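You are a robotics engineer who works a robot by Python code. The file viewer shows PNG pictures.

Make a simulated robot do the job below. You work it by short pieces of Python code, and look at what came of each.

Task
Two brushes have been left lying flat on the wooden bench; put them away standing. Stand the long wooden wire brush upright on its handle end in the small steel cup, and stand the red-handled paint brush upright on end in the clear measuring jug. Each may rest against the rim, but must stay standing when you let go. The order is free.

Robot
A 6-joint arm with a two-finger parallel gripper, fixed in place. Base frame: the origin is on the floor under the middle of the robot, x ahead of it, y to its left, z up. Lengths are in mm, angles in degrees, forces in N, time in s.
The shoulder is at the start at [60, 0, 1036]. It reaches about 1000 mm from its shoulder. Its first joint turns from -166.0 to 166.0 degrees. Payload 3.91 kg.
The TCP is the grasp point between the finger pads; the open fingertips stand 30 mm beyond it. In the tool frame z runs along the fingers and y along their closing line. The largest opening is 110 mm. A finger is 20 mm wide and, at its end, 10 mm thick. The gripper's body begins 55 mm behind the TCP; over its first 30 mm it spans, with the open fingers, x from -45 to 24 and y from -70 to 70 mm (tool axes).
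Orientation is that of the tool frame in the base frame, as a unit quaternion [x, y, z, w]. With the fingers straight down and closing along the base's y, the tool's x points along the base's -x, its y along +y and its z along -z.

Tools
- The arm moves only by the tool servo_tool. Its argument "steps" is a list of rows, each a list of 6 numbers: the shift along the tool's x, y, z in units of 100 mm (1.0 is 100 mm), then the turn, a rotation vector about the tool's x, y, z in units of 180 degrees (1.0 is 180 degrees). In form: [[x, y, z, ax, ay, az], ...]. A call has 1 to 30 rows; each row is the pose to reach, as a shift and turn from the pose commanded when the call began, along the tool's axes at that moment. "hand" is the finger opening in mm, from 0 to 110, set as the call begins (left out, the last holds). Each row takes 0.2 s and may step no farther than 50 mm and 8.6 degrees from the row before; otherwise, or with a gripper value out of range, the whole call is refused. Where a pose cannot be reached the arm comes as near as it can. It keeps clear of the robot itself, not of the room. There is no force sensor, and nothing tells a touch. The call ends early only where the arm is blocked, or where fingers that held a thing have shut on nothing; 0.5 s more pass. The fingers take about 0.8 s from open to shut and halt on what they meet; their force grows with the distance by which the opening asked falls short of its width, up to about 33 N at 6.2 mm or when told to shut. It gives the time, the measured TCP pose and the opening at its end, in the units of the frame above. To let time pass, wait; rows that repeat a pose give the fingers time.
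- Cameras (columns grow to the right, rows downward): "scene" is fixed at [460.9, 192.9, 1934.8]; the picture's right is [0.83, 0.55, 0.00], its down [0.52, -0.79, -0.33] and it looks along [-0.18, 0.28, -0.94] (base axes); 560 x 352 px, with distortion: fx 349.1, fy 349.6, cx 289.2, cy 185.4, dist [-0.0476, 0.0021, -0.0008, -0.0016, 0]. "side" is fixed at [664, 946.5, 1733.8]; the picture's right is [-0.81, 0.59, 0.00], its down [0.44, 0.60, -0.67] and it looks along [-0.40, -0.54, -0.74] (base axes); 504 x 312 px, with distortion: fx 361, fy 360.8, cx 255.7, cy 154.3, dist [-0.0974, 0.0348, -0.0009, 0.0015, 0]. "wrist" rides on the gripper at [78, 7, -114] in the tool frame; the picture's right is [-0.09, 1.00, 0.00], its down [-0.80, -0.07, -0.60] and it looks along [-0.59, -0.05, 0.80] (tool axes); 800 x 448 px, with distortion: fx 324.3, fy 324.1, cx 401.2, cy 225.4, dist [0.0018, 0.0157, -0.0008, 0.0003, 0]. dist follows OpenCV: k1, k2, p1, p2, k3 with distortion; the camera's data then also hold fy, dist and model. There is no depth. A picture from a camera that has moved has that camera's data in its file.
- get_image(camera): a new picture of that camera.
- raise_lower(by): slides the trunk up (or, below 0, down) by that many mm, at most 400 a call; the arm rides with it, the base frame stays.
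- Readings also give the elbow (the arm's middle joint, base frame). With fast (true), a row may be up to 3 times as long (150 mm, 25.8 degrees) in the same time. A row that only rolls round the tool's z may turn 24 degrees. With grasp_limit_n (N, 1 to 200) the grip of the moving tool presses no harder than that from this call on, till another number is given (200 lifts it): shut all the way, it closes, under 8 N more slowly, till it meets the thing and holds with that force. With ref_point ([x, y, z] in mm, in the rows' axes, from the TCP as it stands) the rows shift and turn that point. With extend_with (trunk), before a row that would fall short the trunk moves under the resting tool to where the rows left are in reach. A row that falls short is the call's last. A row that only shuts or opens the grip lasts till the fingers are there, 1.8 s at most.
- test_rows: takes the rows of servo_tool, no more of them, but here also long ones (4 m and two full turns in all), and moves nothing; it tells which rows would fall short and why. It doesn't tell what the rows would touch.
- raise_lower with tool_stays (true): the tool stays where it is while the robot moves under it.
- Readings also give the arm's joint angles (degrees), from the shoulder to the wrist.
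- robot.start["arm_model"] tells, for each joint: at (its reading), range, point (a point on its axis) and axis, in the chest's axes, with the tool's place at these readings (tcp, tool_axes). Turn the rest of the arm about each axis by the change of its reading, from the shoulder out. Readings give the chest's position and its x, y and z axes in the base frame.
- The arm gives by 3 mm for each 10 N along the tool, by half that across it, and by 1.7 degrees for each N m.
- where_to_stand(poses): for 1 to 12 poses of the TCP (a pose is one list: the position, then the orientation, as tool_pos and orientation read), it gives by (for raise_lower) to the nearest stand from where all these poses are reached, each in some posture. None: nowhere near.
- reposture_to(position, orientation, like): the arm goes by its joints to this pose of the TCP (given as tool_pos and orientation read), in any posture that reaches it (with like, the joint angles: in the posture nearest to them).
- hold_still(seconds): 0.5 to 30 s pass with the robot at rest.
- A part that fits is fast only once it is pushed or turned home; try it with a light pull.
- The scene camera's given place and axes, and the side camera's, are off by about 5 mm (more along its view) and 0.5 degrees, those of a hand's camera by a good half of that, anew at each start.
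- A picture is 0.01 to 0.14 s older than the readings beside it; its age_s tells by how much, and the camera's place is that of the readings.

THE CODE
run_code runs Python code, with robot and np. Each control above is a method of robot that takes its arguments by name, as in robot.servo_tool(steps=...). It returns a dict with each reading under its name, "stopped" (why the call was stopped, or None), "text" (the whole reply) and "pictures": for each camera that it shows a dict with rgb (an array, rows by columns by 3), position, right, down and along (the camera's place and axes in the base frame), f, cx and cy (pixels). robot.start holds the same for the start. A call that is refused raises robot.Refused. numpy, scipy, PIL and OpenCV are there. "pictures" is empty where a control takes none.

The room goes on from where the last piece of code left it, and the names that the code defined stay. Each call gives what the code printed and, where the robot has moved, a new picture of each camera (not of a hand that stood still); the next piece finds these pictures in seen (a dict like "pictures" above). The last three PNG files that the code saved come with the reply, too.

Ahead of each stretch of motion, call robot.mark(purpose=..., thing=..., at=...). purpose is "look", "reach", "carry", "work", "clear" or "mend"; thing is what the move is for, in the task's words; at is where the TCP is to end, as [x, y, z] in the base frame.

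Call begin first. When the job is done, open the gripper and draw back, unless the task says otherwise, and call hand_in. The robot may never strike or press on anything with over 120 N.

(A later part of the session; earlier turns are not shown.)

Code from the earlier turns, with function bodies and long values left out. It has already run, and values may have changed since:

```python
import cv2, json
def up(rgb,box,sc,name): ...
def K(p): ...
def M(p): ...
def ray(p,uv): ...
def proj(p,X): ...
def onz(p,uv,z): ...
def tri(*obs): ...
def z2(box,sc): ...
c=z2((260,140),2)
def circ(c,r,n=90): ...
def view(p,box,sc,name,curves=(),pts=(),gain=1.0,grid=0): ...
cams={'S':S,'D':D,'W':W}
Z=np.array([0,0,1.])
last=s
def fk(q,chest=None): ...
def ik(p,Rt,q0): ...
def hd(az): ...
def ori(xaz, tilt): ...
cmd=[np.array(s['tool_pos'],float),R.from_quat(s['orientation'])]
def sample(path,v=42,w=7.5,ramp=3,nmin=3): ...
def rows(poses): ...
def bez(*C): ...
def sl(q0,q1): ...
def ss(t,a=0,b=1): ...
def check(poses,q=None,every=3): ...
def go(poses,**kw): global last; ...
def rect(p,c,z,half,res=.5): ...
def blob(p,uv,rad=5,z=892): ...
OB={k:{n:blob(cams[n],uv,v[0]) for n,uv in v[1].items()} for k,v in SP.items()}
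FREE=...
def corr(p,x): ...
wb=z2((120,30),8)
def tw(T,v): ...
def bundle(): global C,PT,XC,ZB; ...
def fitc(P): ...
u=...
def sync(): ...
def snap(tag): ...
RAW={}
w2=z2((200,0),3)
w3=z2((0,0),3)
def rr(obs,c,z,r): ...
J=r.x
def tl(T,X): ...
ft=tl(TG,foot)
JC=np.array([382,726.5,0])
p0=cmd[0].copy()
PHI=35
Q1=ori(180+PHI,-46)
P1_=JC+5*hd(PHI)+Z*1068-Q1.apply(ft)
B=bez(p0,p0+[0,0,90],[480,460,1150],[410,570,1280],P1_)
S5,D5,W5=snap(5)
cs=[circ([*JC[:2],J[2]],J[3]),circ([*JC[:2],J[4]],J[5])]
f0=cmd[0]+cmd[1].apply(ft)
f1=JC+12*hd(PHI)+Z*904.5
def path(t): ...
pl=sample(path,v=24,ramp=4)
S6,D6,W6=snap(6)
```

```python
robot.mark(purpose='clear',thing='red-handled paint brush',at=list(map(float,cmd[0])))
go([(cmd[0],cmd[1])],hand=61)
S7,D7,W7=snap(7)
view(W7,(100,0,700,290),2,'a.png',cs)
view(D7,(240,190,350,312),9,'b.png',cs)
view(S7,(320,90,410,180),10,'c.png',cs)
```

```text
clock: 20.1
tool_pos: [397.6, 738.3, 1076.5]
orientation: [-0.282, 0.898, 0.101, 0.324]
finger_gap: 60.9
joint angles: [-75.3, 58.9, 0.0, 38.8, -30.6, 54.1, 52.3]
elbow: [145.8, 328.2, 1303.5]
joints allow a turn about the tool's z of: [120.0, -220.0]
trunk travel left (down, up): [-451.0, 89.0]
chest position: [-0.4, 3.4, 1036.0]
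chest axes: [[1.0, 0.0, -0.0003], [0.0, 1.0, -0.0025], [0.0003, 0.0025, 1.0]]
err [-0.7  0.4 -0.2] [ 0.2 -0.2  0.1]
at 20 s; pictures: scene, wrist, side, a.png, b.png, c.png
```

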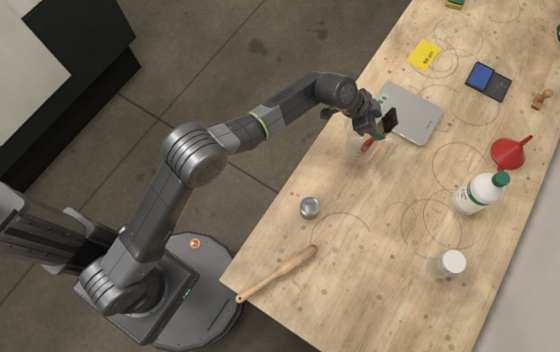

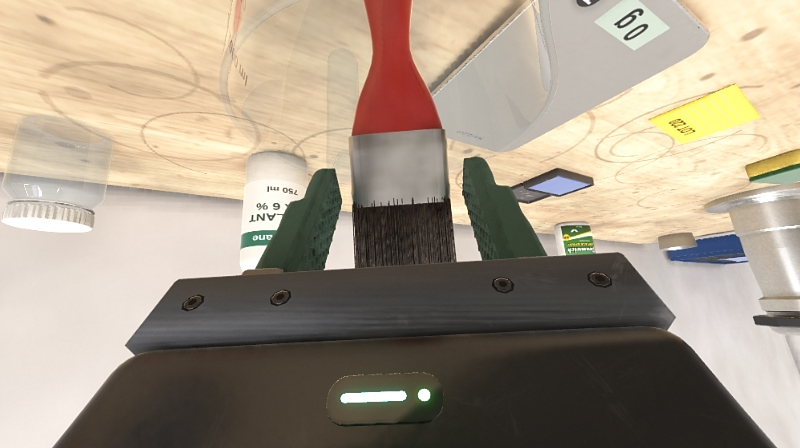

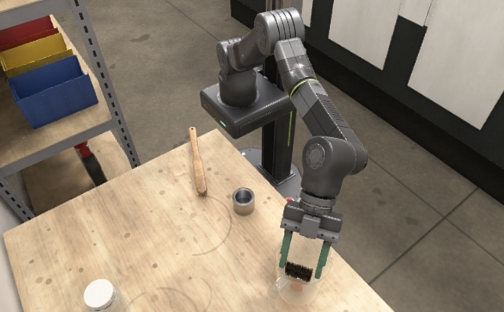

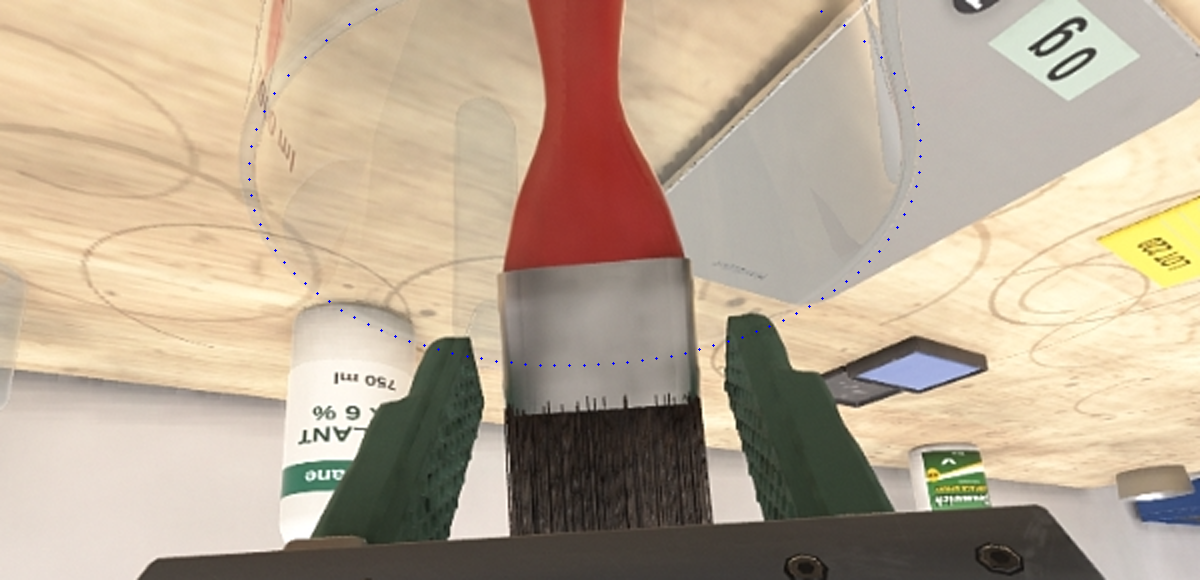

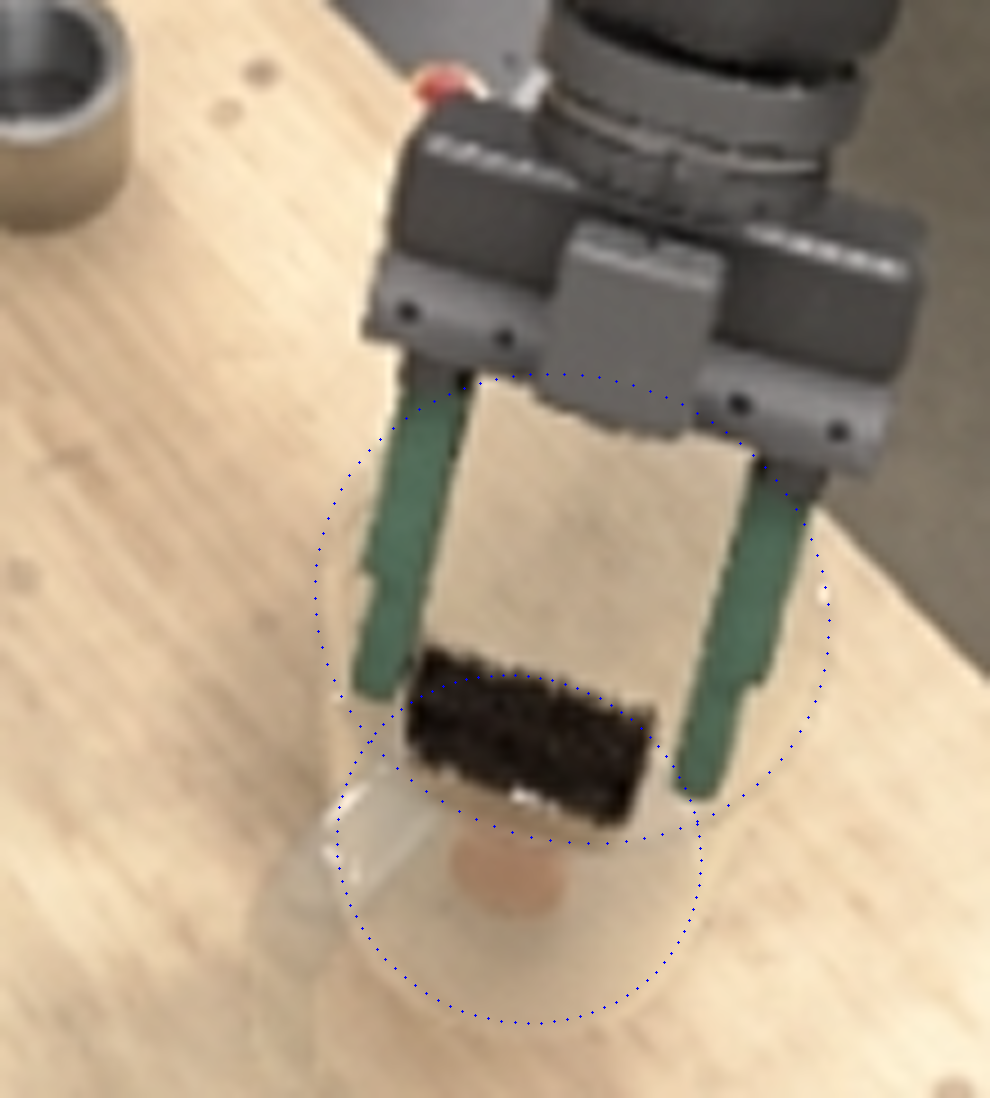

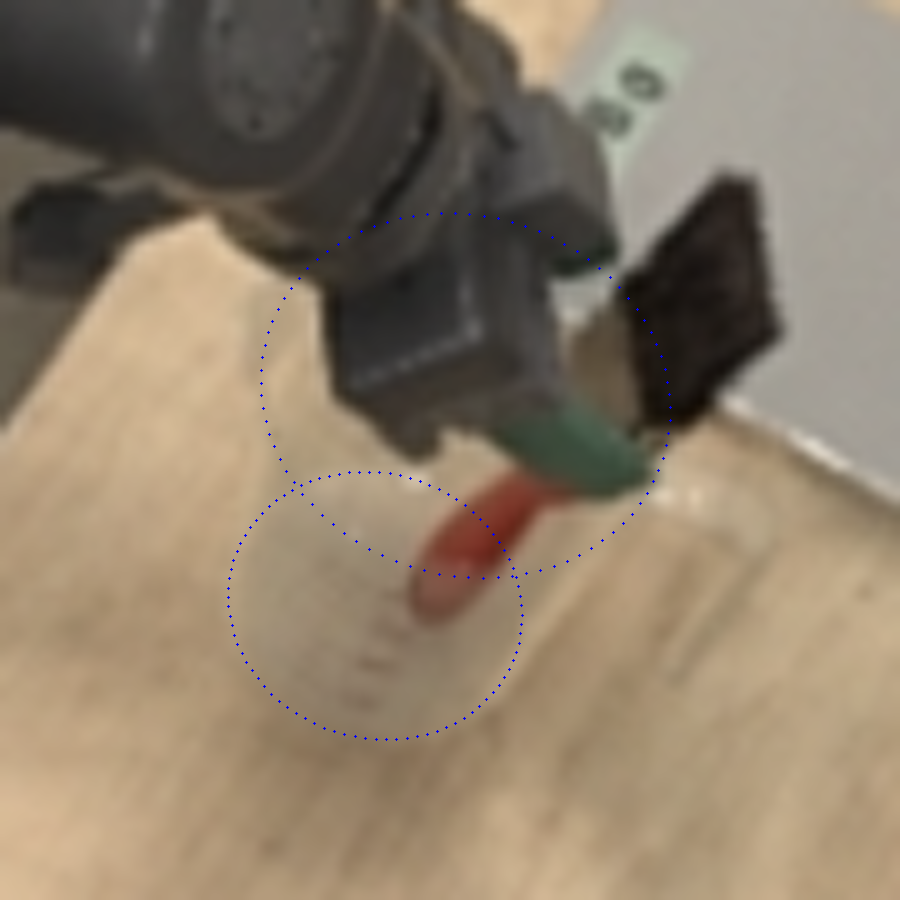

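```python
w=C['W1'];CC=np.array([357.2,468.6,0])
for z in range(900,925,3):
    print(z,[round(np.linalg.norm((onz(w,wb(*u),z)-CC)[:2]),1) for u in[(610,432),(565,468),(535,520),(530,570)]],[round(np.linalg.norm((onz(C['D'],z2((228,183),24)(*u),z)-CC)[:2]),1) for u in[(370,358),(260,390),(480,385)]],round(np.linalg.norm((onz(C['S'],z2((295,192),24)(370,265),z)-CC)[:2]),1))
view(S7,(228,235,328,312),12,'a.png');view(D7,(172,120,222,205),12,'b.png');view(w,(0,200,260,448),4,'c.png')
```

```text
900 [np.float64(28.7), np.float64(29.1), np.float64(28.5), np.float64(26.8)] [np.float64(31.4), np.float64(30.6), np.float64(29.6)] 25.9
903 [np.float64(26.1), np.float64(26.4), np.float64(25.9), np.float64(24.2)] [np.float64(29.3), np.float64(28.6), np.float64(27.7)] 25.0
906 [np.float64(23.6), np.float64(23.8), np.float64(23.2), np.float64(21.7)] [np.float64(27.1), np.float64(26.7), np.float64(25.8)] 24.1
909 [np.float64(21.1), np.float64(21.1), np.float64(20.5), np.float64(19.2)] [np.float64(25.0), np.float64(24.8), np.float64(23.9)] 23.2
912 [np.float64(18.7), np.float64(18.4), np.float64(17.8), np.float64(16.8)] [np.float64(22.8), np.float64(23.0), np.float64(22.1)] 22.2
915 [np.float64(16.4), np.float64(15.7), np.float64(15.1), np.float64(14.4)] [np.float64(20.6), np.float64(21.2), np.float64(20.3)] 21.3
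918 [np.float64(14.2), np.float64(13.1), np.float64(12.5), np.float64(12.2)] [np.float64(18.5), np.float64(19.5), np.float64(18.7)] 20.4
921 [np.float64(12.2), np.float64(10.5), np.float64(9.9), np.float64(10.2)] [np.float64(16.3), np.float64(17.9), np.float64(17.1)] 19.5
924 [np.float64(10.5), np.float64(7.9), np.float64(7.3), np.float64(8.6)] [np.float64(14.1), np.float64(16.5), np.float64(15.7)] 18.6
at 20 s; pictures: a.png, b.png, c.png
```

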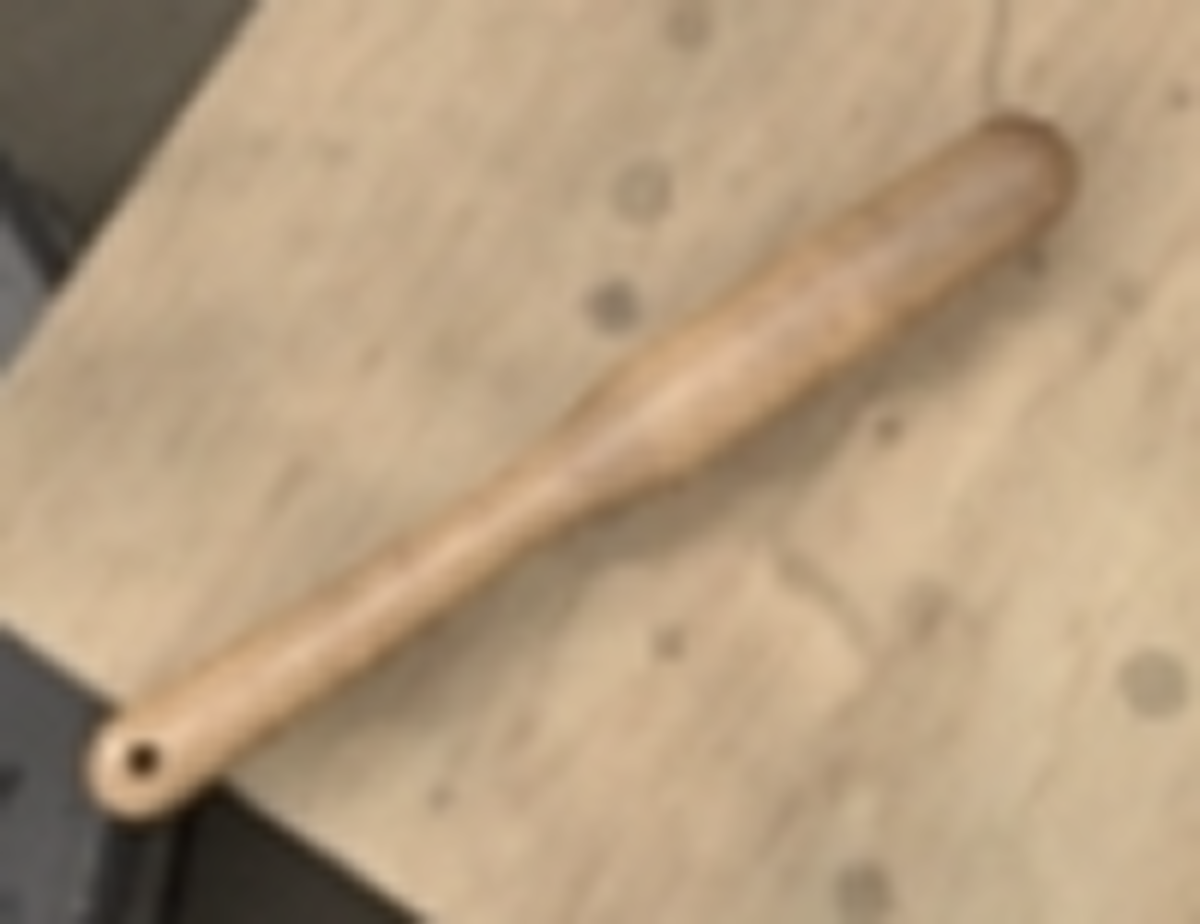

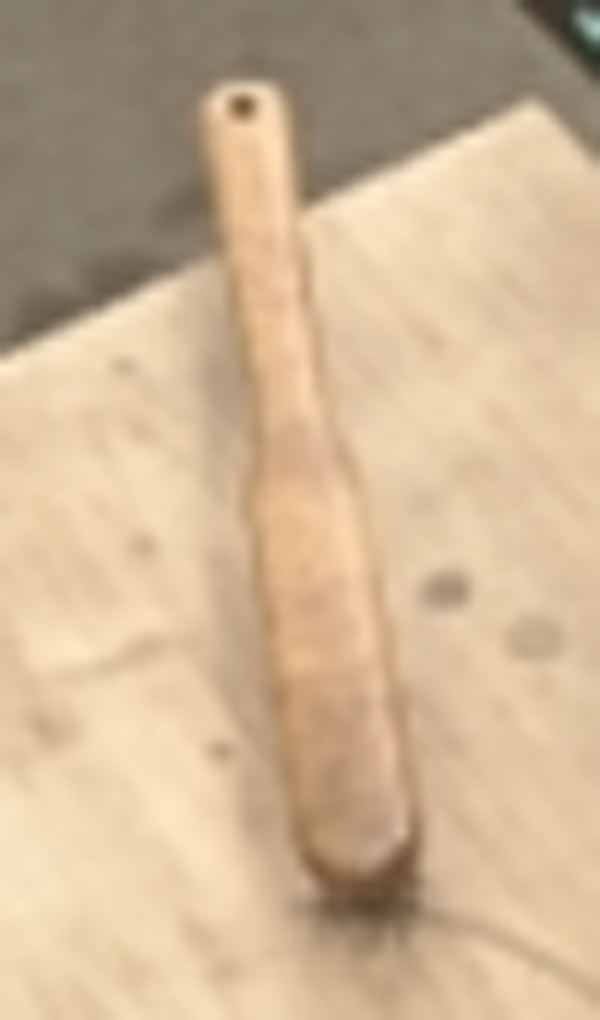

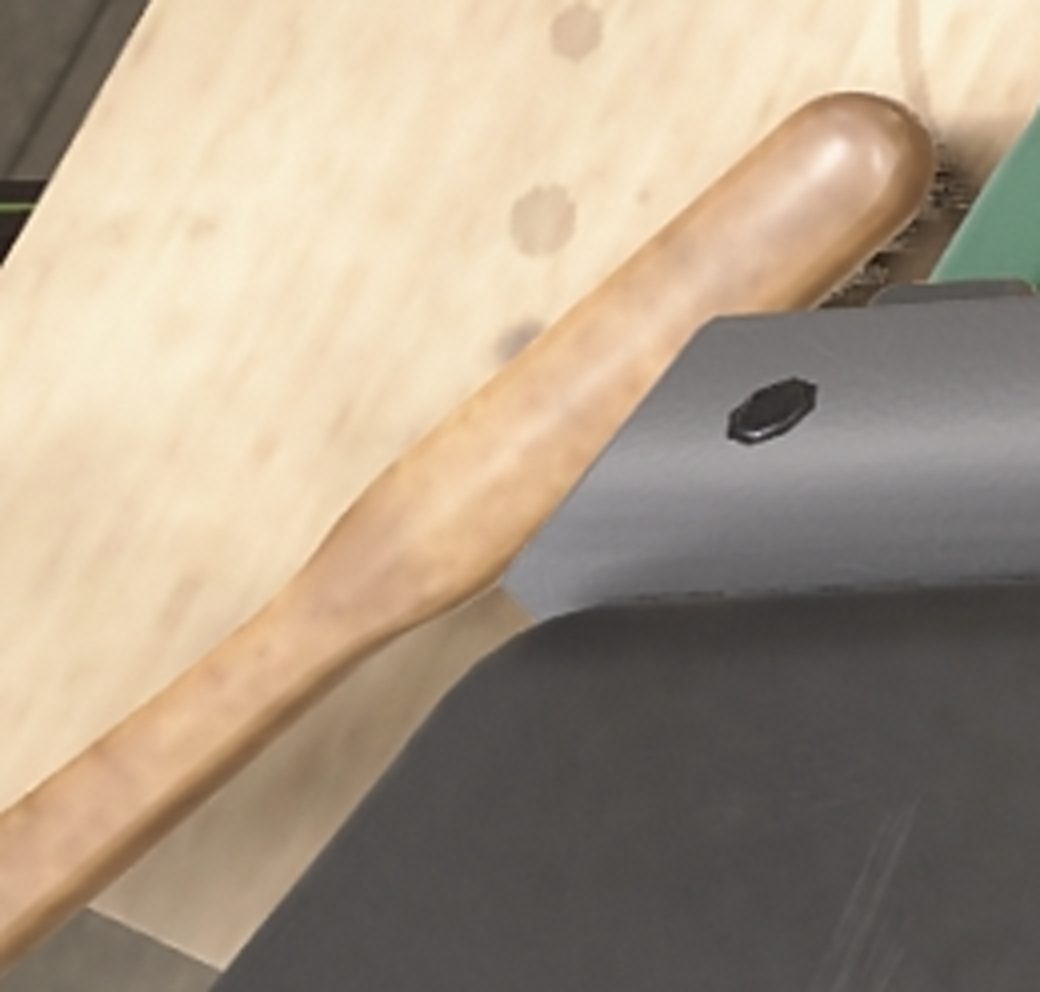

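```python
ea=z2((228,235),12);eb=z2((172,120),12);ec=z2((0,200),4)
wh=tri((S7,ea(144,760)),(D7,eb(242,106)))[0];wt=tri((S7,ea(1068,146)),(w,ec(912,112)),(C['W2'],w3(290,912)));print(wh,wt)
print(onz(S7,ea(97,797),932),onz(S7,ea(665,415),931),onz(S7,ea(540,492),931))
p0=cmd[0].copy();zb=-cmd[1].apply(Z)
Pm=np.array([372,475,1110.]);B=bez(p0,p0+zb*55+Z*15,[345,640,1160],Pm)
path=lambda t:(B(t),ori(215+25*ss(t,.25,1.2)/ss(1,.25,1.2),-39.5+69.5*ss(t,.15,1.2)/ss(1,.15,1.2)))
pl=sample(path,v=36,w=7.8);print(len(pl));check(pl,every=2)
for p,Q in pl: print(p,p+Q.apply([10,0,30]))
```

```text
[333.4 146.7 940.4] (array([434.7, 382.8, 927.6]), array([1.3, 0.8, 1. ]))
[327.9 133.8 932. ] [389.5 276.1 931. ] [374.7 245.5 931. ]
14
0 [ 394.8  735.2 1083.6] [-75.5  58.2   0.   39.2 -30.5  54.6  52.2] 0.0
2 [ 375.2  704.3 1118.2] [-76.   52.4   0.   42.7 -26.3  59.4  49.2] 0.0
4 [ 364.8  664.3 1133. ] [-73.6  50.4   0.   37.7 -12.1  74.7  35.6] 0.0
6 [ 360.9  625.8 1136.6] [-70.5  51.1   0.   32.3  -3.   90.6  25.7] 0.0
8 [ 360.7  581.8 1133.8] [-67.6  52.6   0.   29.    2.2 105.4  17.7] 0.0
10 [ 365.   525.3 1123.6] [-64.9  53.    0.   31.7   3.4 116.4   9.6] 0.0
12 [ 371.1  480.5 1111.7] [-63.   51.8   0.   38.1   1.8 119.3   3.8] 0.0
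13 [ 372.  475. 1110.] [-62.7  51.6   0.   39.    1.5 119.4   3.1] 0.0
[ 394.8  735.2 1083.6] [ 404.2  741.7 1054.1]
[ 386.6  725.9 1099. ] [ 395.9  732.4 1069.5]
[ 375.2  704.3 1118.2] [ 382.8  709.7 1088. ]
[ 368.7  683.2 1128. ] [ 372.9  686.5 1096.8]
[ 364.8  664.3 1133. ] [ 365.9  665.2 1101.4]
[ 362.4  645.4 1135.7] [ 360.5  643.7 1104.1]
[ 360.9  625.8 1136.6] [ 356.4  621.3 1105.6]
[ 360.4  604.8 1136. ] [ 353.5  597.3 1106.1]
[ 360.7  581.8 1133.8] [ 351.9  571.2 1105.4]
[ 362.2  555.8 1129.9] [ 351.9  542.1 1103.3]
[ 365.   525.3 1123.6] [ 353.8  508.5 1099.3]
[ 368.6  497.2 1116.4] [ 356.9  478.1 1094.1]
[ 371.1  480.5 1111.7] [ 359.3  460.4 1090.4]
[ 372.  475. 1110.] [ 360.2  454.5 1089. ]
at 20 s; pictures: none, as the robot has not moved
```

```python
Pm=np.array([378,485,1075.]);B=bez(p0,p0+zb*55+Z*20,[345,630,1150],Pm)
path=lambda t:(B(t),ori(215+22*ss(t,.25,1.2)/ss(1,.25,1.2),-39.5+54.5*ss(t,.15,1.2)/ss(1,.15,1.2)))
pl=sample(path,v=36,w=7.8);q=check(pl,every=2)
assert q[5]<110
for p,Q in pl:
    f=p+Q.apply([10,0,30]);assert f[2]>1050
robot.mark(purpose='clear',thing='red-handled paint brush',at=list(map(float,Pm)))
go(pl)
S8,D8,W8=snap(8)
ccs=[circ(CC+Z*950,30),circ(CC+Z*950,22.5),circ(CC+Z*909,22)]
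u=proj(W8,CC+Z*930)[0].astype(int);bx8=(u[0]-60,max(0,u[1]-60),u[0]+60,u[1]+60);print(bx8)
view(W8,bx8,9,'a.png',ccs)
view(S8,(320,90,410,180),10,'c.png',cs)
```

```text
0 [ 395.2  735.5 1083.3] [-75.5  58.3   0.   39.1 -30.5  54.6  52.2] 0.0
2 [ 376.7  706.2 1115.9] [-76.2  52.4   0.   44.  -28.2  57.3  50.9] 0.0
4 [ 365.   657.6 1127.4] [-73.8  48.3   0.   43.5 -14.1  69.   37.3] 0.0
6 [ 362.2  612.2 1123. ] [-70.5  47.2   0.   42.2  -4.6  81.1  25.9] 0.0
8 [ 365.3  559.3 1107.9] [-67.   47.    0.   43.4   0.6  91.9  16. ] 0.0
10 [ 373.9  504.3 1084.6] [-63.7  46.6   0.   48.3   1.7  97.3   8. ] 0.0
12 [ 378.  485. 1075.] [-62.6  46.4   0.   50.8   1.4  97.8   5.6] 0.0
Traceback (most recent call last):
  File "code23", line 7, in <module>
    f=p+Q.apply([10,0,30]);assert f[2]>1050
                                  ^^^^^^^^^
AssertionError
at 20 s; pictures: none, as the robot has not moved
```

```python
for p,Q in pl:
    f=p+Q.apply([10,0,30]);assert f[2]>1050 or np.linalg.norm((f-JC)[:2])>150
robot.mark(purpose='clear',thing='red-handled paint brush',at=list(map(float,Pm)))
go(pl)
S8,D8,W8=snap(8)
ccs=[circ(CC+Z*950,30),circ(CC+Z*950,22.5),circ(CC+Z*909,22)]
u=proj(W8,CC+Z*930)[0].astype(int);bx8=(u[0]-60,max(0,u[1]-60),u[0]+60,u[1]+60);print(bx8)
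view(W8,bx8,9,'a.png',ccs)
view(S8,(320,90,410,180),10,'c.png',cs)
```

```text
clock: 23.2
tool_pos: [376.7, 486.2, 1072.6]
orientation: [-0.475, 0.87, -0.062, -0.115]
finger_gap: 60.9
joint angles: [-62.6, 46.3, 0.0, 50.9, 1.5, 97.6, 5.4]
elbow: [188.1, 242.7, 1372.8]
joints allow a turn about the tool's z of: [160.0, -170.0]
trunk travel left (down, up): [-451.0, 89.0]
chest position: [-0.2, 2.8, 1036.0]
chest axes: [[1.0, 0.0, -0.0005], [0.0, 1.0, -0.0019], [0.0005, 0.0019, 1.0]]
err [-1.3  1.2 -2.4] [-0.   0.  -0.3]
(np.int64(352), np.int64(64), np.int64(472), np.int64(184))
at 23 s; pictures: scene, wrist, side, a.png, c.png
```

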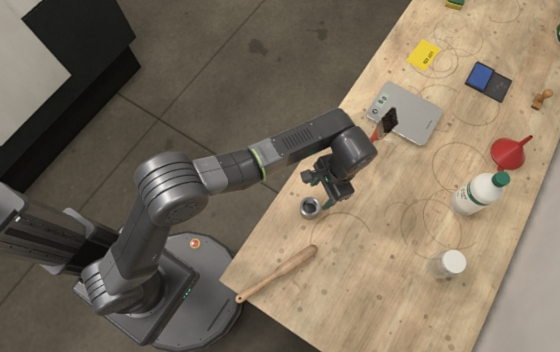

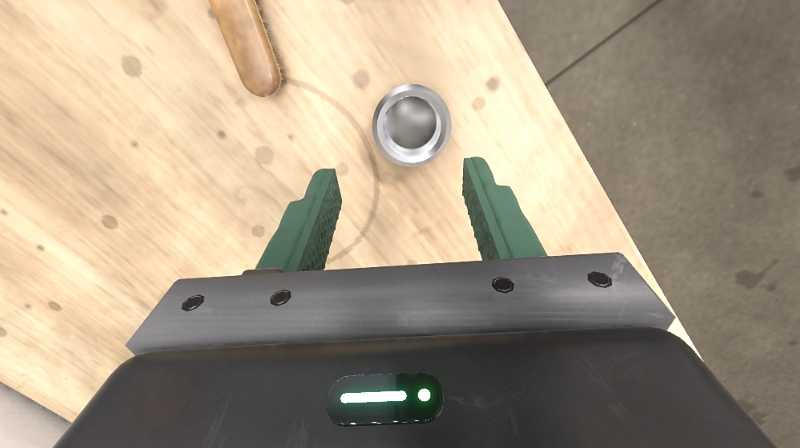

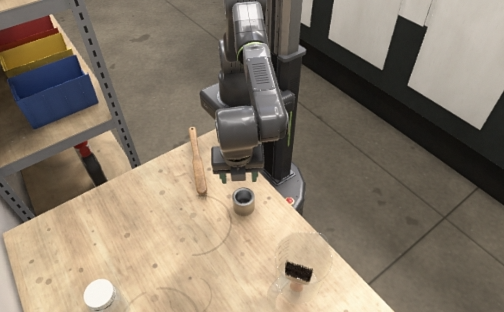

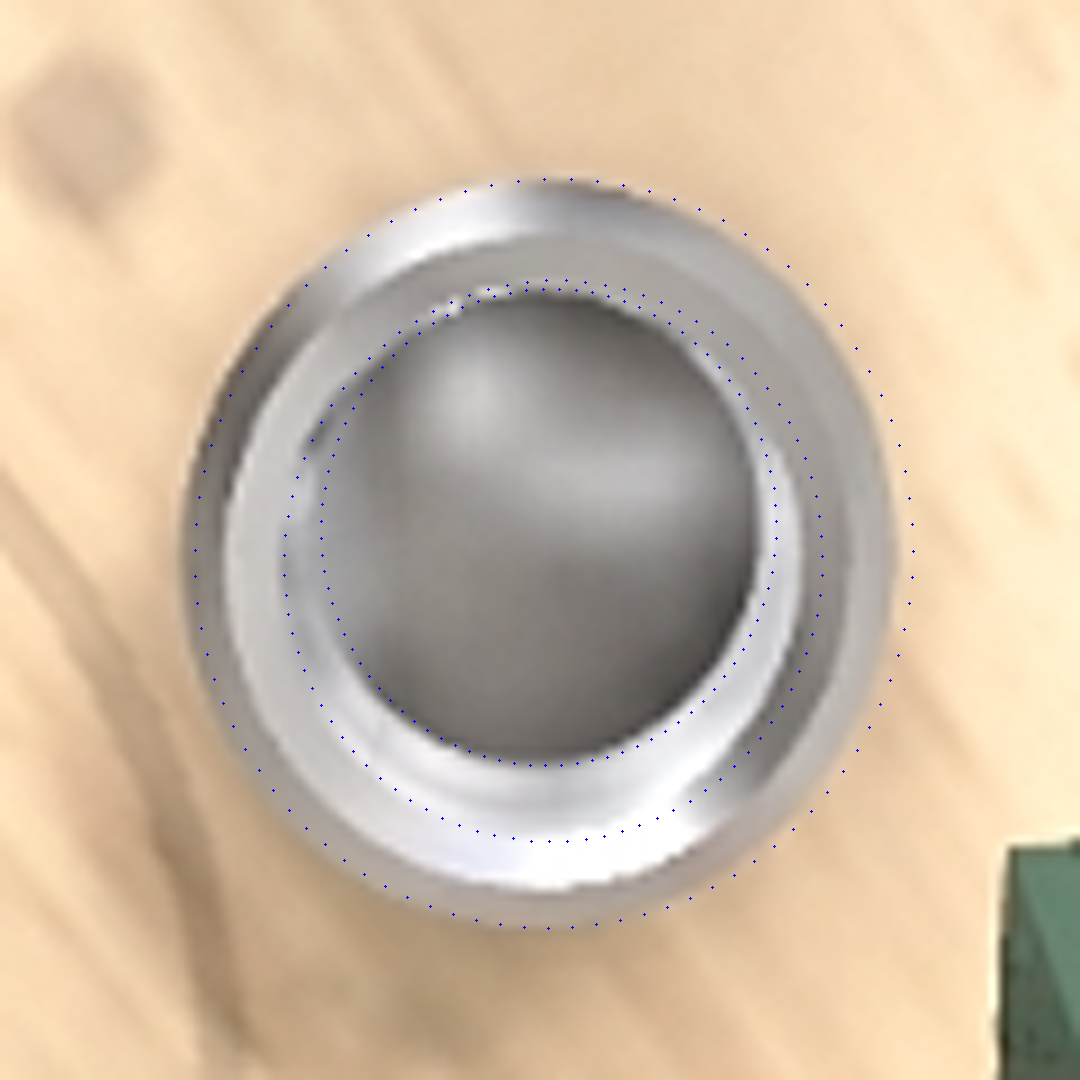

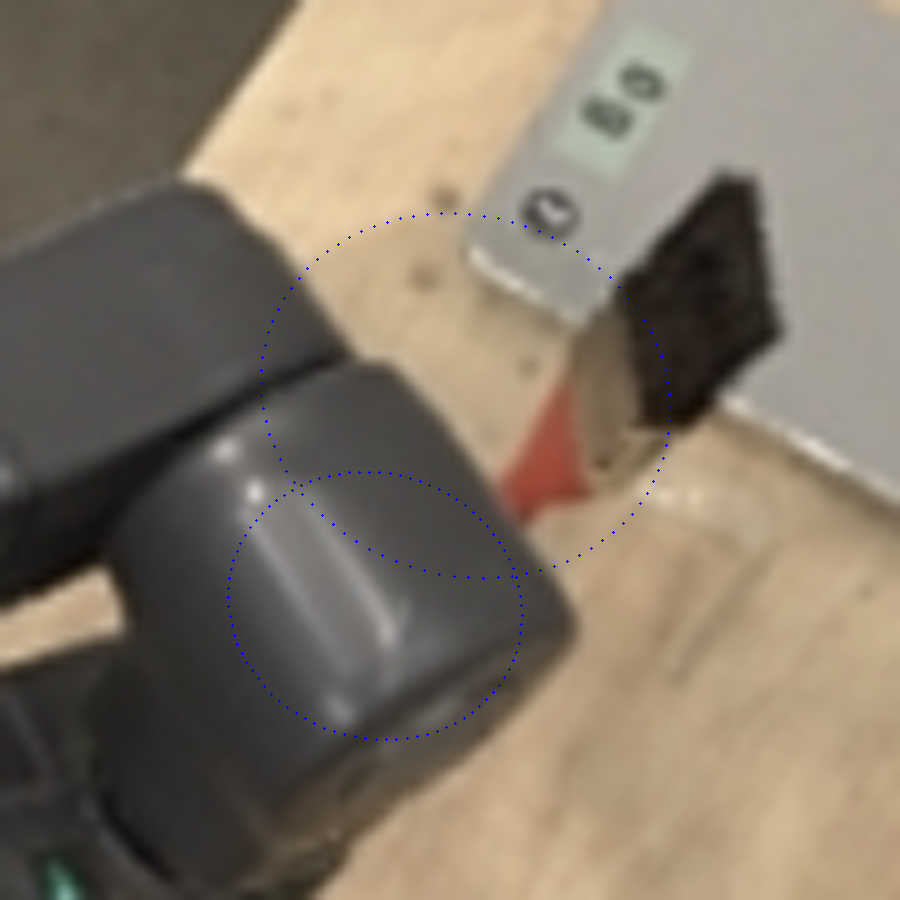

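```python
AZ=246.7;Qg=ori(AZ,40);G=np.array([399.2,299.3,931]);Pg=G-18*Qg.apply(Z);Ph=Pg+Z*48
p0=cmd[0].copy();B=bez(p0,[396,375,1050],Ph);O=sl(cmd[1],Qg)
pl=sample(lambda t:(B(t),O(t)),v=34,w=7);q=check(pl,every=1)
assert q[5]<110
robot.mark(purpose='reach',thing='long wooden wire brush',at=list(map(float,Ph)))
go(pl,hand=61)
S9,D9,W9=snap(9)
view(W9,(200,0,620,290),3,'a.png',pts=[G,PT['s3'],PT['s4'],PT['s5'],PT['s6'],PT['s9']])
view(S9,(228,235,328,312),10,'b.png',pts=[wh])
```

```text
0 [ 379.2  477.9 1073.3] [-62.3  46.2   0.   51.6   1.2  98.    5. ] 0.0
1 [ 382.   460.6 1068.9] [-61.4  45.6   0.   53.7   0.8  98.5   3.3] 0.0
2 [ 386.2  433.5 1060.7] [-60.   45.    0.   57.   -0.2  99.2   0.7] 0.0
3 [ 390.8  404.  1049.8] [-58.4  44.8   0.   60.4  -1.6  99.8  -2.3] 0.0
4 [ 395.   375.4 1036.6] [-56.9  45.    0.   63.8  -3.3 100.1  -5.1] 0.0
5 [ 398.9  347.9 1021.1] [-55.5  45.7   0.   67.   -5.2 100.2  -7.9] 0.0
6 [ 401.8  326.3 1006.1] [-54.5  46.8   0.   69.5  -7.  100.1 -10. ] 0.0
7 [403.3 313.9 996.2] [-53.9  47.6   0.   70.9  -8.1  99.9 -11.1] 0.0
8 [403.8 309.9 992.8] [-53.7  47.9   0.   71.4  -8.5  99.8 -11.5] 0.0
clock: 25.6
tool_pos: [404.2, 310.1, 990.9]
orientation: [-0.516, 0.786, -0.185, -0.286]
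finger_gap: 60.9
joint angles: [-53.6, 48.0, 0.0, 71.4, -8.2, 99.5, -11.6]
elbow: [229.5, 228.5, 1362.4]
joints allow a turn about the tool's z of: [180.0, -160.0]
trunk travel left (down, up): [-451.0, 89.0]
chest position: [-0.2, 2.5, 1036.5]
chest axes: [[1.0, 0.0, -0.0008], [0.0, 1.0, -0.0016], [0.0008, 0.0016, 1.0]]
err [ 0.4  0.2 -1.9] [-0.3 -0.2  0. ]
at 26 s; pictures: scene, wrist, side, a.png, b.png
```

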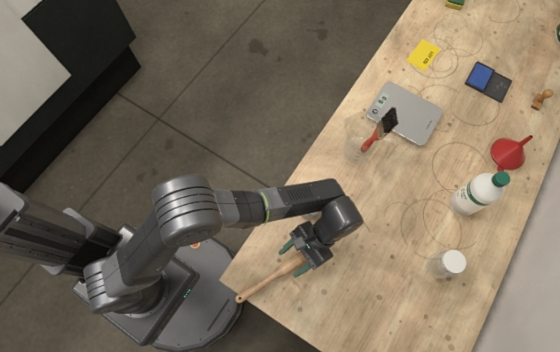

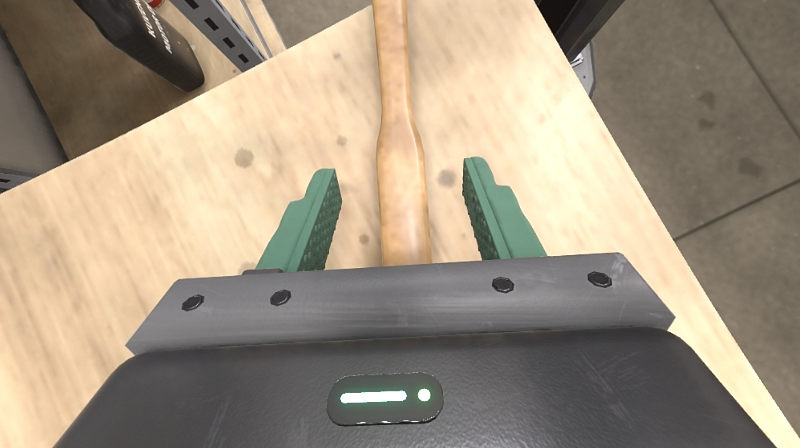

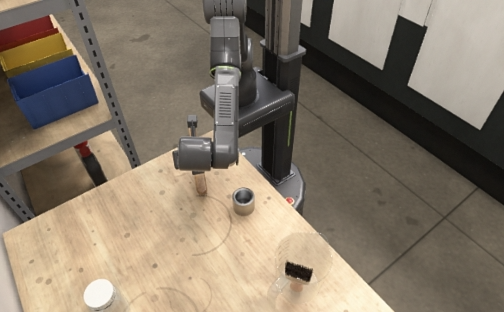

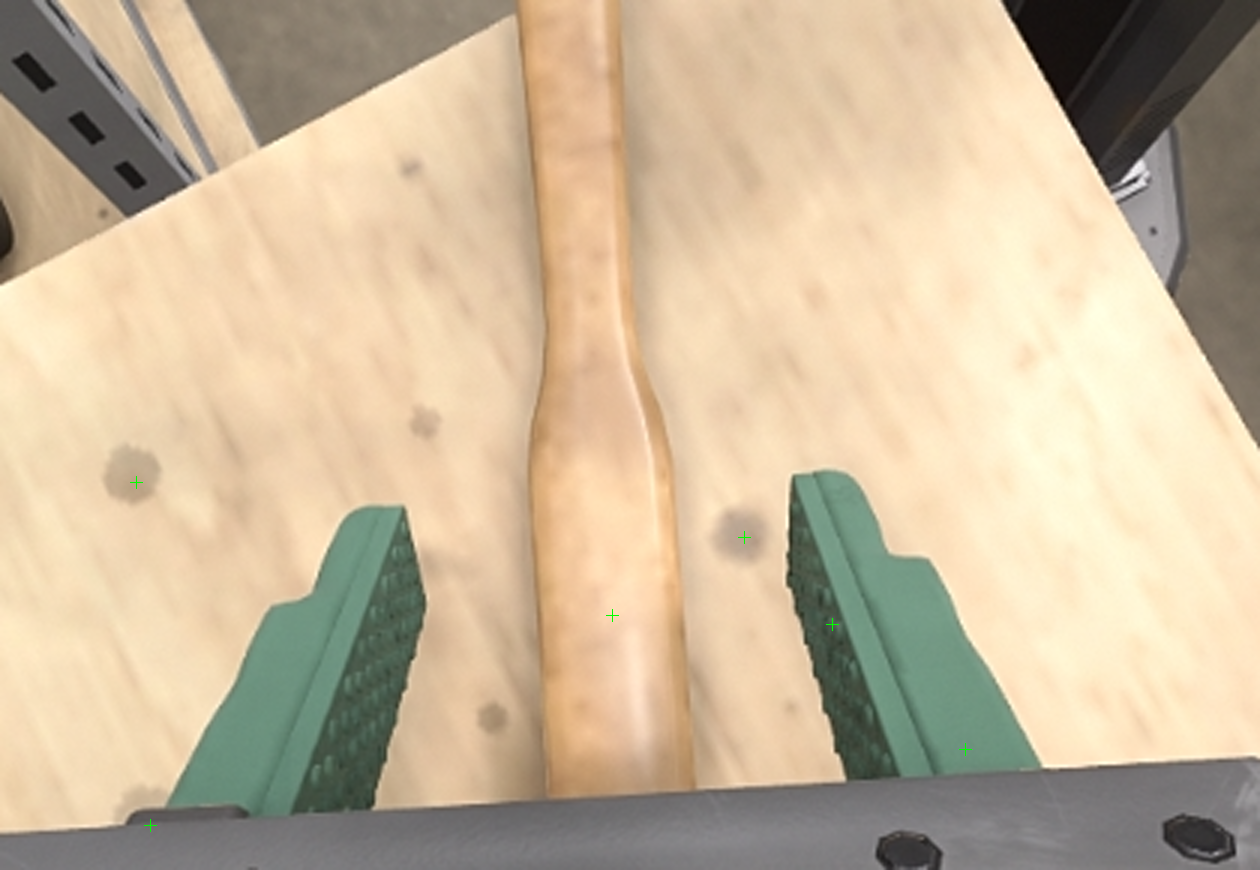

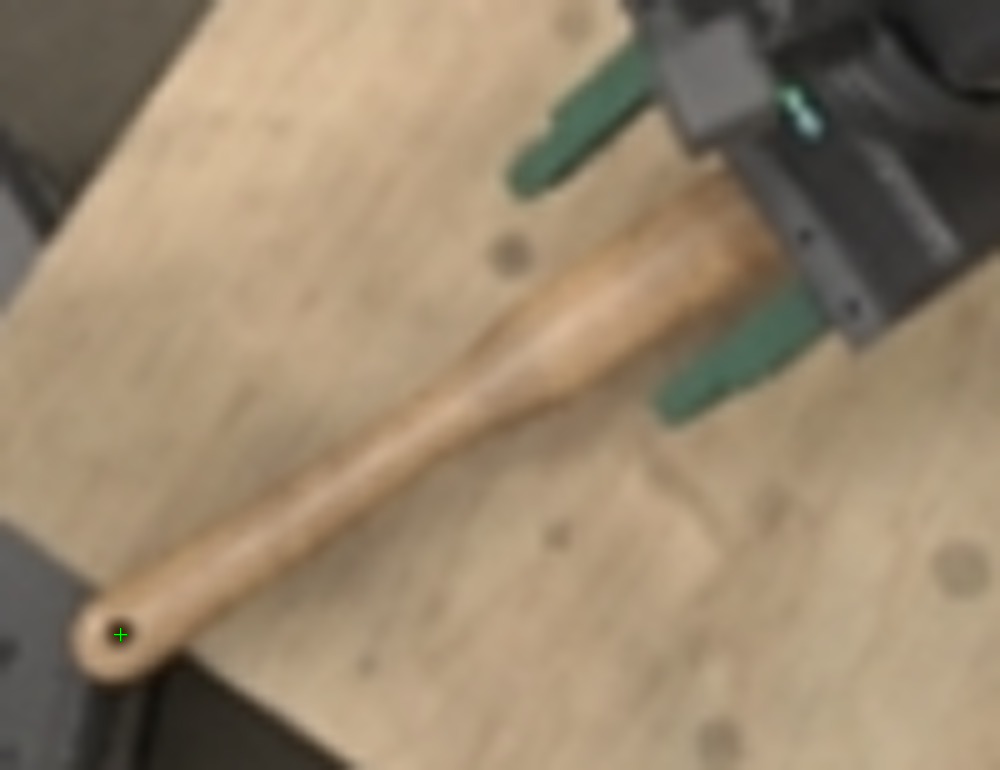

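```python
cams['W8']=RAW[8][0]['wrist'];cams['W9']=RAW[9][0]['wrist']
def cen(p,uv,rad):
    # disc-against-ring match on the bench plane
    c0=onz(p,uv,ZB);im,X,Y=rect(p,c0,ZB,20,.25);g=im[...,0]
    g_=np.arange(-rad*1.4,rad*1.4+.01,.25);g_=g_-g_.mean();d=np.hypot(*np.meshgrid(g_,g_))
    k=(d<rad)/(d<rad).sum()-((d>=rad)&(d<rad*1.4))/((d>=rad)&(d<rad*1.4)).sum()
    L=cv2.filter2D(g,-1,k.astype(np.float32));L[(X-c0[0])**2+(Y-c0[1])**2>9]=1e9
    i=np.unravel_index(L.argmin(),L.shape);return proj(p,[X[i],Y[i],ZB])[0]
for k,uv,rd in[('s1',(493,84),6),('s2',(478,103),6),('s10',(362,78),8),('s11',(264,155),8),('s13',(221,134),3.5),('s6',(131,66),8),('s5',(356,3),0)]:
    if rd and np.linalg.norm(proj(W8,PT[k])[0]-uv)<6: OB[k]['W8']=cen(W8,uv,rd);print(k,OB[k]['W8']-uv,proj(W8,PT[k])[0]-uv)
OB['s3']['W9']=w2(739,535);OB['s9']['W9']=w2(132,474)
w8=z2(bx8,9);FREE['cup']['W8']=w8(537,558)
bundle()
for k,v in {**OB,**FREE}.items():
    for n,uv in v.items():
        e=proj(C[n],PT[k])[0]-uv
        if np.abs(e).max()>(1.6 if n[0]=='W' else .7):print('res',k,n,e)
w=C['W9']
for l,r_ in[((518,10),(621,3)),((534,170),(627,165)),((546,325),(635,318)),((529,470),(672,462)),((538,630),(683,622)),((547,790),(696,782))]:
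    A,B_=onz(w,w2(*l),931),onz(w,w2(*r_),931);print((A+B_)/2,round(np.linalg.norm(A-B_),1))
U=hd(66.7);V=hd(156.7);F0=np.array([328,134,931.])
def hit(p,uv):
    o,d=ray(p,uv);X=o+d*((F0-o)@V)/(d@V);return (X-F0)@U,X[2],np.degrees(np.arctan2(-d[2],d@V))
for n,f_,pts in[('W1',ec,[(30,797),(130,718),(250,617),(400,458),(600,285),(750,148),(30,950),(150,842),(300,700),(370,648),(490,588),(850,280)]),('W2',w3,[(20,992),(90,935),(20,1255),(130,1165),(230,1080),(20,1330),(150,1215),(300,1085)]),('W',c,[(80,228),(120,236),(160,246),(200,256),(80,253),(105,260)])]:
    for u in pts: print(n,u,np.array(hit(C[n],f_(*u))))
view(C['W'],(275,235,400,285),10,'a.png')
```

```text
s1 [-0.7  0.1] [ 1.6 -0.7]
s2 [-0.1  0.4] [2.5 0.3]
s10 [-1.1  1.4] [0.5 1.9]
s13 [0.4 0.1] [1.9 0.7]
s6 [0.3 0.3] [1.8 0.9]
[[ 0.25 -1.26  2.44 -0.26 -0.32 -0.44]
 [ 0.84  1.34 -1.16 -0.28  0.21 -0.03]
 [ 0.5   0.41 -1.61  0.09 -0.    0.31]
 [-0.08 -0.12  0.06 -0.03  0.01  0.01]
 [ 0.36 -0.12  0.48  0.   -0.06 -0.02]
 [ 0.12  0.31  0.13  0.02 -0.02  0.03]
 [-0.3   0.55 -0.82  0.06  0.08 -0.01]
 [ 0.48  0.06 -0.28 -0.01 -0.04 -0.  ]
 [ 0.1   0.25  0.06  0.02 -0.01  0.02]] bench 901.1961647416823 1.38377026353805 rms 1.0194515244526892 6.888997607347775
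{'whole': array([333.5, 145.8, 940.1]), 'phole': array([473.4, 617. , 915.3]), 'sc1': array([ 536.6,  399.9, 1105.8]), 'sc2': array([ 554.8,  409.8, 1105.7]), 'sc3': array([ 598.8,  433.9, 1106.4]), 'sc4': array([ 617.2,  443.9, 1106. ]), 'cup': array([357.3, 468. , 949.7]), 'ferr': array([528.4, 515.4, 914.2])}
[348.3 180.5 931. ] 21.9
[362.1 212.6 931. ] 19.7
[375.2 243.1 931. ] 18.7
[387.3 271.3 931. ] 29.7
[400.6 301.9 931. ] 29.9
[413.6 332.1 931. ] 30.4
W1 (30, 797) [ 89.5 952.6  63.9]
W1 (130, 718) [108.  951.5  64. ]
W1 (250, 617) [133.6 951.6  64. ]
W1 (400, 458) [177.9 960.2  63.1]
W1 (600, 285) [222.5 960.   63.1]
W1 (750, 148) [258.3 961.3  63. ]
W1 (30, 950) [  6.6 900.4  68.3]
W1 (150, 842) [ 40.3 903.5  68. ]
W1 (300, 700) [ 86.6 909.5  67.6]
W1 (370, 648) [100.5 906.3  67.8]
W1 (490, 588) [110.  887.3  69.1]
W1 (850, 280) [214.8 883.1  69.4]
W2 (20, 992) [264.9 955.3  57.1]
W2 (90, 935) [275.1 955.4  57. ]
W2 (20, 1255) [174.  896.8  66.4]
W2 (130, 1165) [195.9 896.3  66.4]
W2 (230, 1080) [217.9 896.5  66.4]
W2 (20, 1330) [131.4 869.1  69.2]
W2 (150, 1215) [165.2 871.6  69. ]
W2 (300, 1085) [203.7 872.4  68.9]
W (80, 228) [ 19.1 917.9 134.3]
W (120, 236) [ 54.5 916.  134.2]
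W (160, 246) [ 91.2 916.6 134.3]
W (200, 256) [128.8 917.1 134.3]
W (80, 253) [ 26.5 947.3 136.4]
W (105, 260) [ 48.2 948.7 136.5]
at 26 s; pictures: a.png
```

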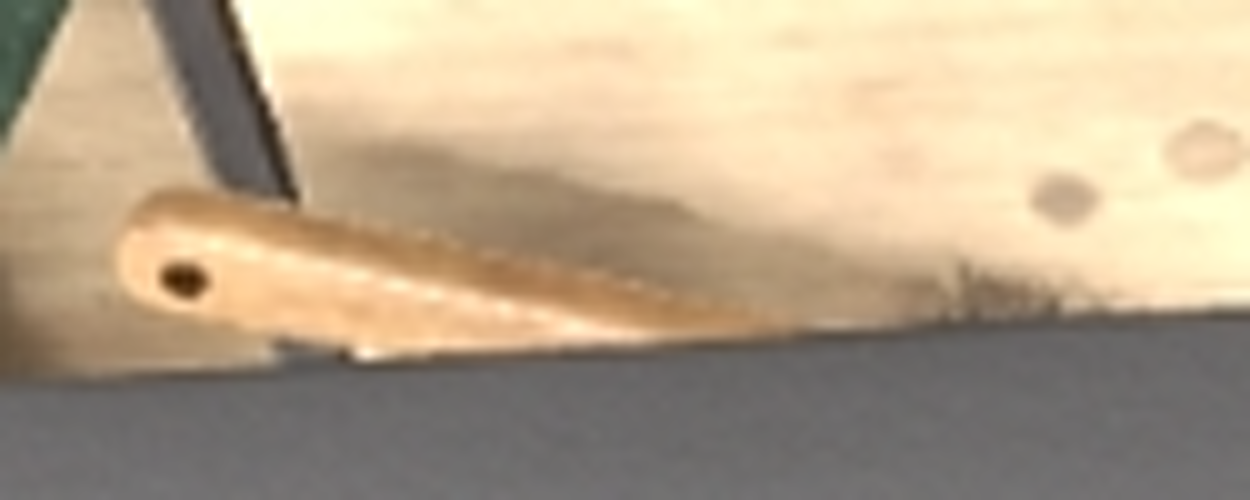

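```python
G=np.array([399.5,299.3,930.3]);Pg=G-18*Qg.apply(Z)+[-.2,-.2,1.5]
B=bez(cmd[0],Pg)
pl=sample(lambda t:(B(t),Qg),v=17,ramp=2)
robot.mark(purpose='reach',thing='long wooden wire brush',at=list(map(float,Pg)))
go(pl)
S10,D10,W10=snap(10);T10=last
view(W10,(200,0,620,290),3,'a.png',pts=[G])
```

```text
clock: 27.0
tool_pos: [403.5, 309.7, 943.6]
orientation: [-0.516, 0.786, -0.185, -0.286]
finger_gap: 60.9
joint angles: [-53.5, 51.8, 0.0, 72.9, -8.1, 94.2, -10.9]
elbow: [241.7, 248.4, 1340.7]
joints allow a turn about the tool's z of: [180.0, -160.0]
trunk travel left (down, up): [-451.0, 89.0]
chest position: [-0.2, 2.5, 1036.5]
chest axes: [[1.0, 0.0, -0.0008], [0.0, 1.0, -0.0017], [0.0008, 0.0017, 1.0]]
err [-0.4 -0.  -2. ] [-0.3 -0.2  0. ]
at 27 s; pictures: scene, wrist, side, a.png
```

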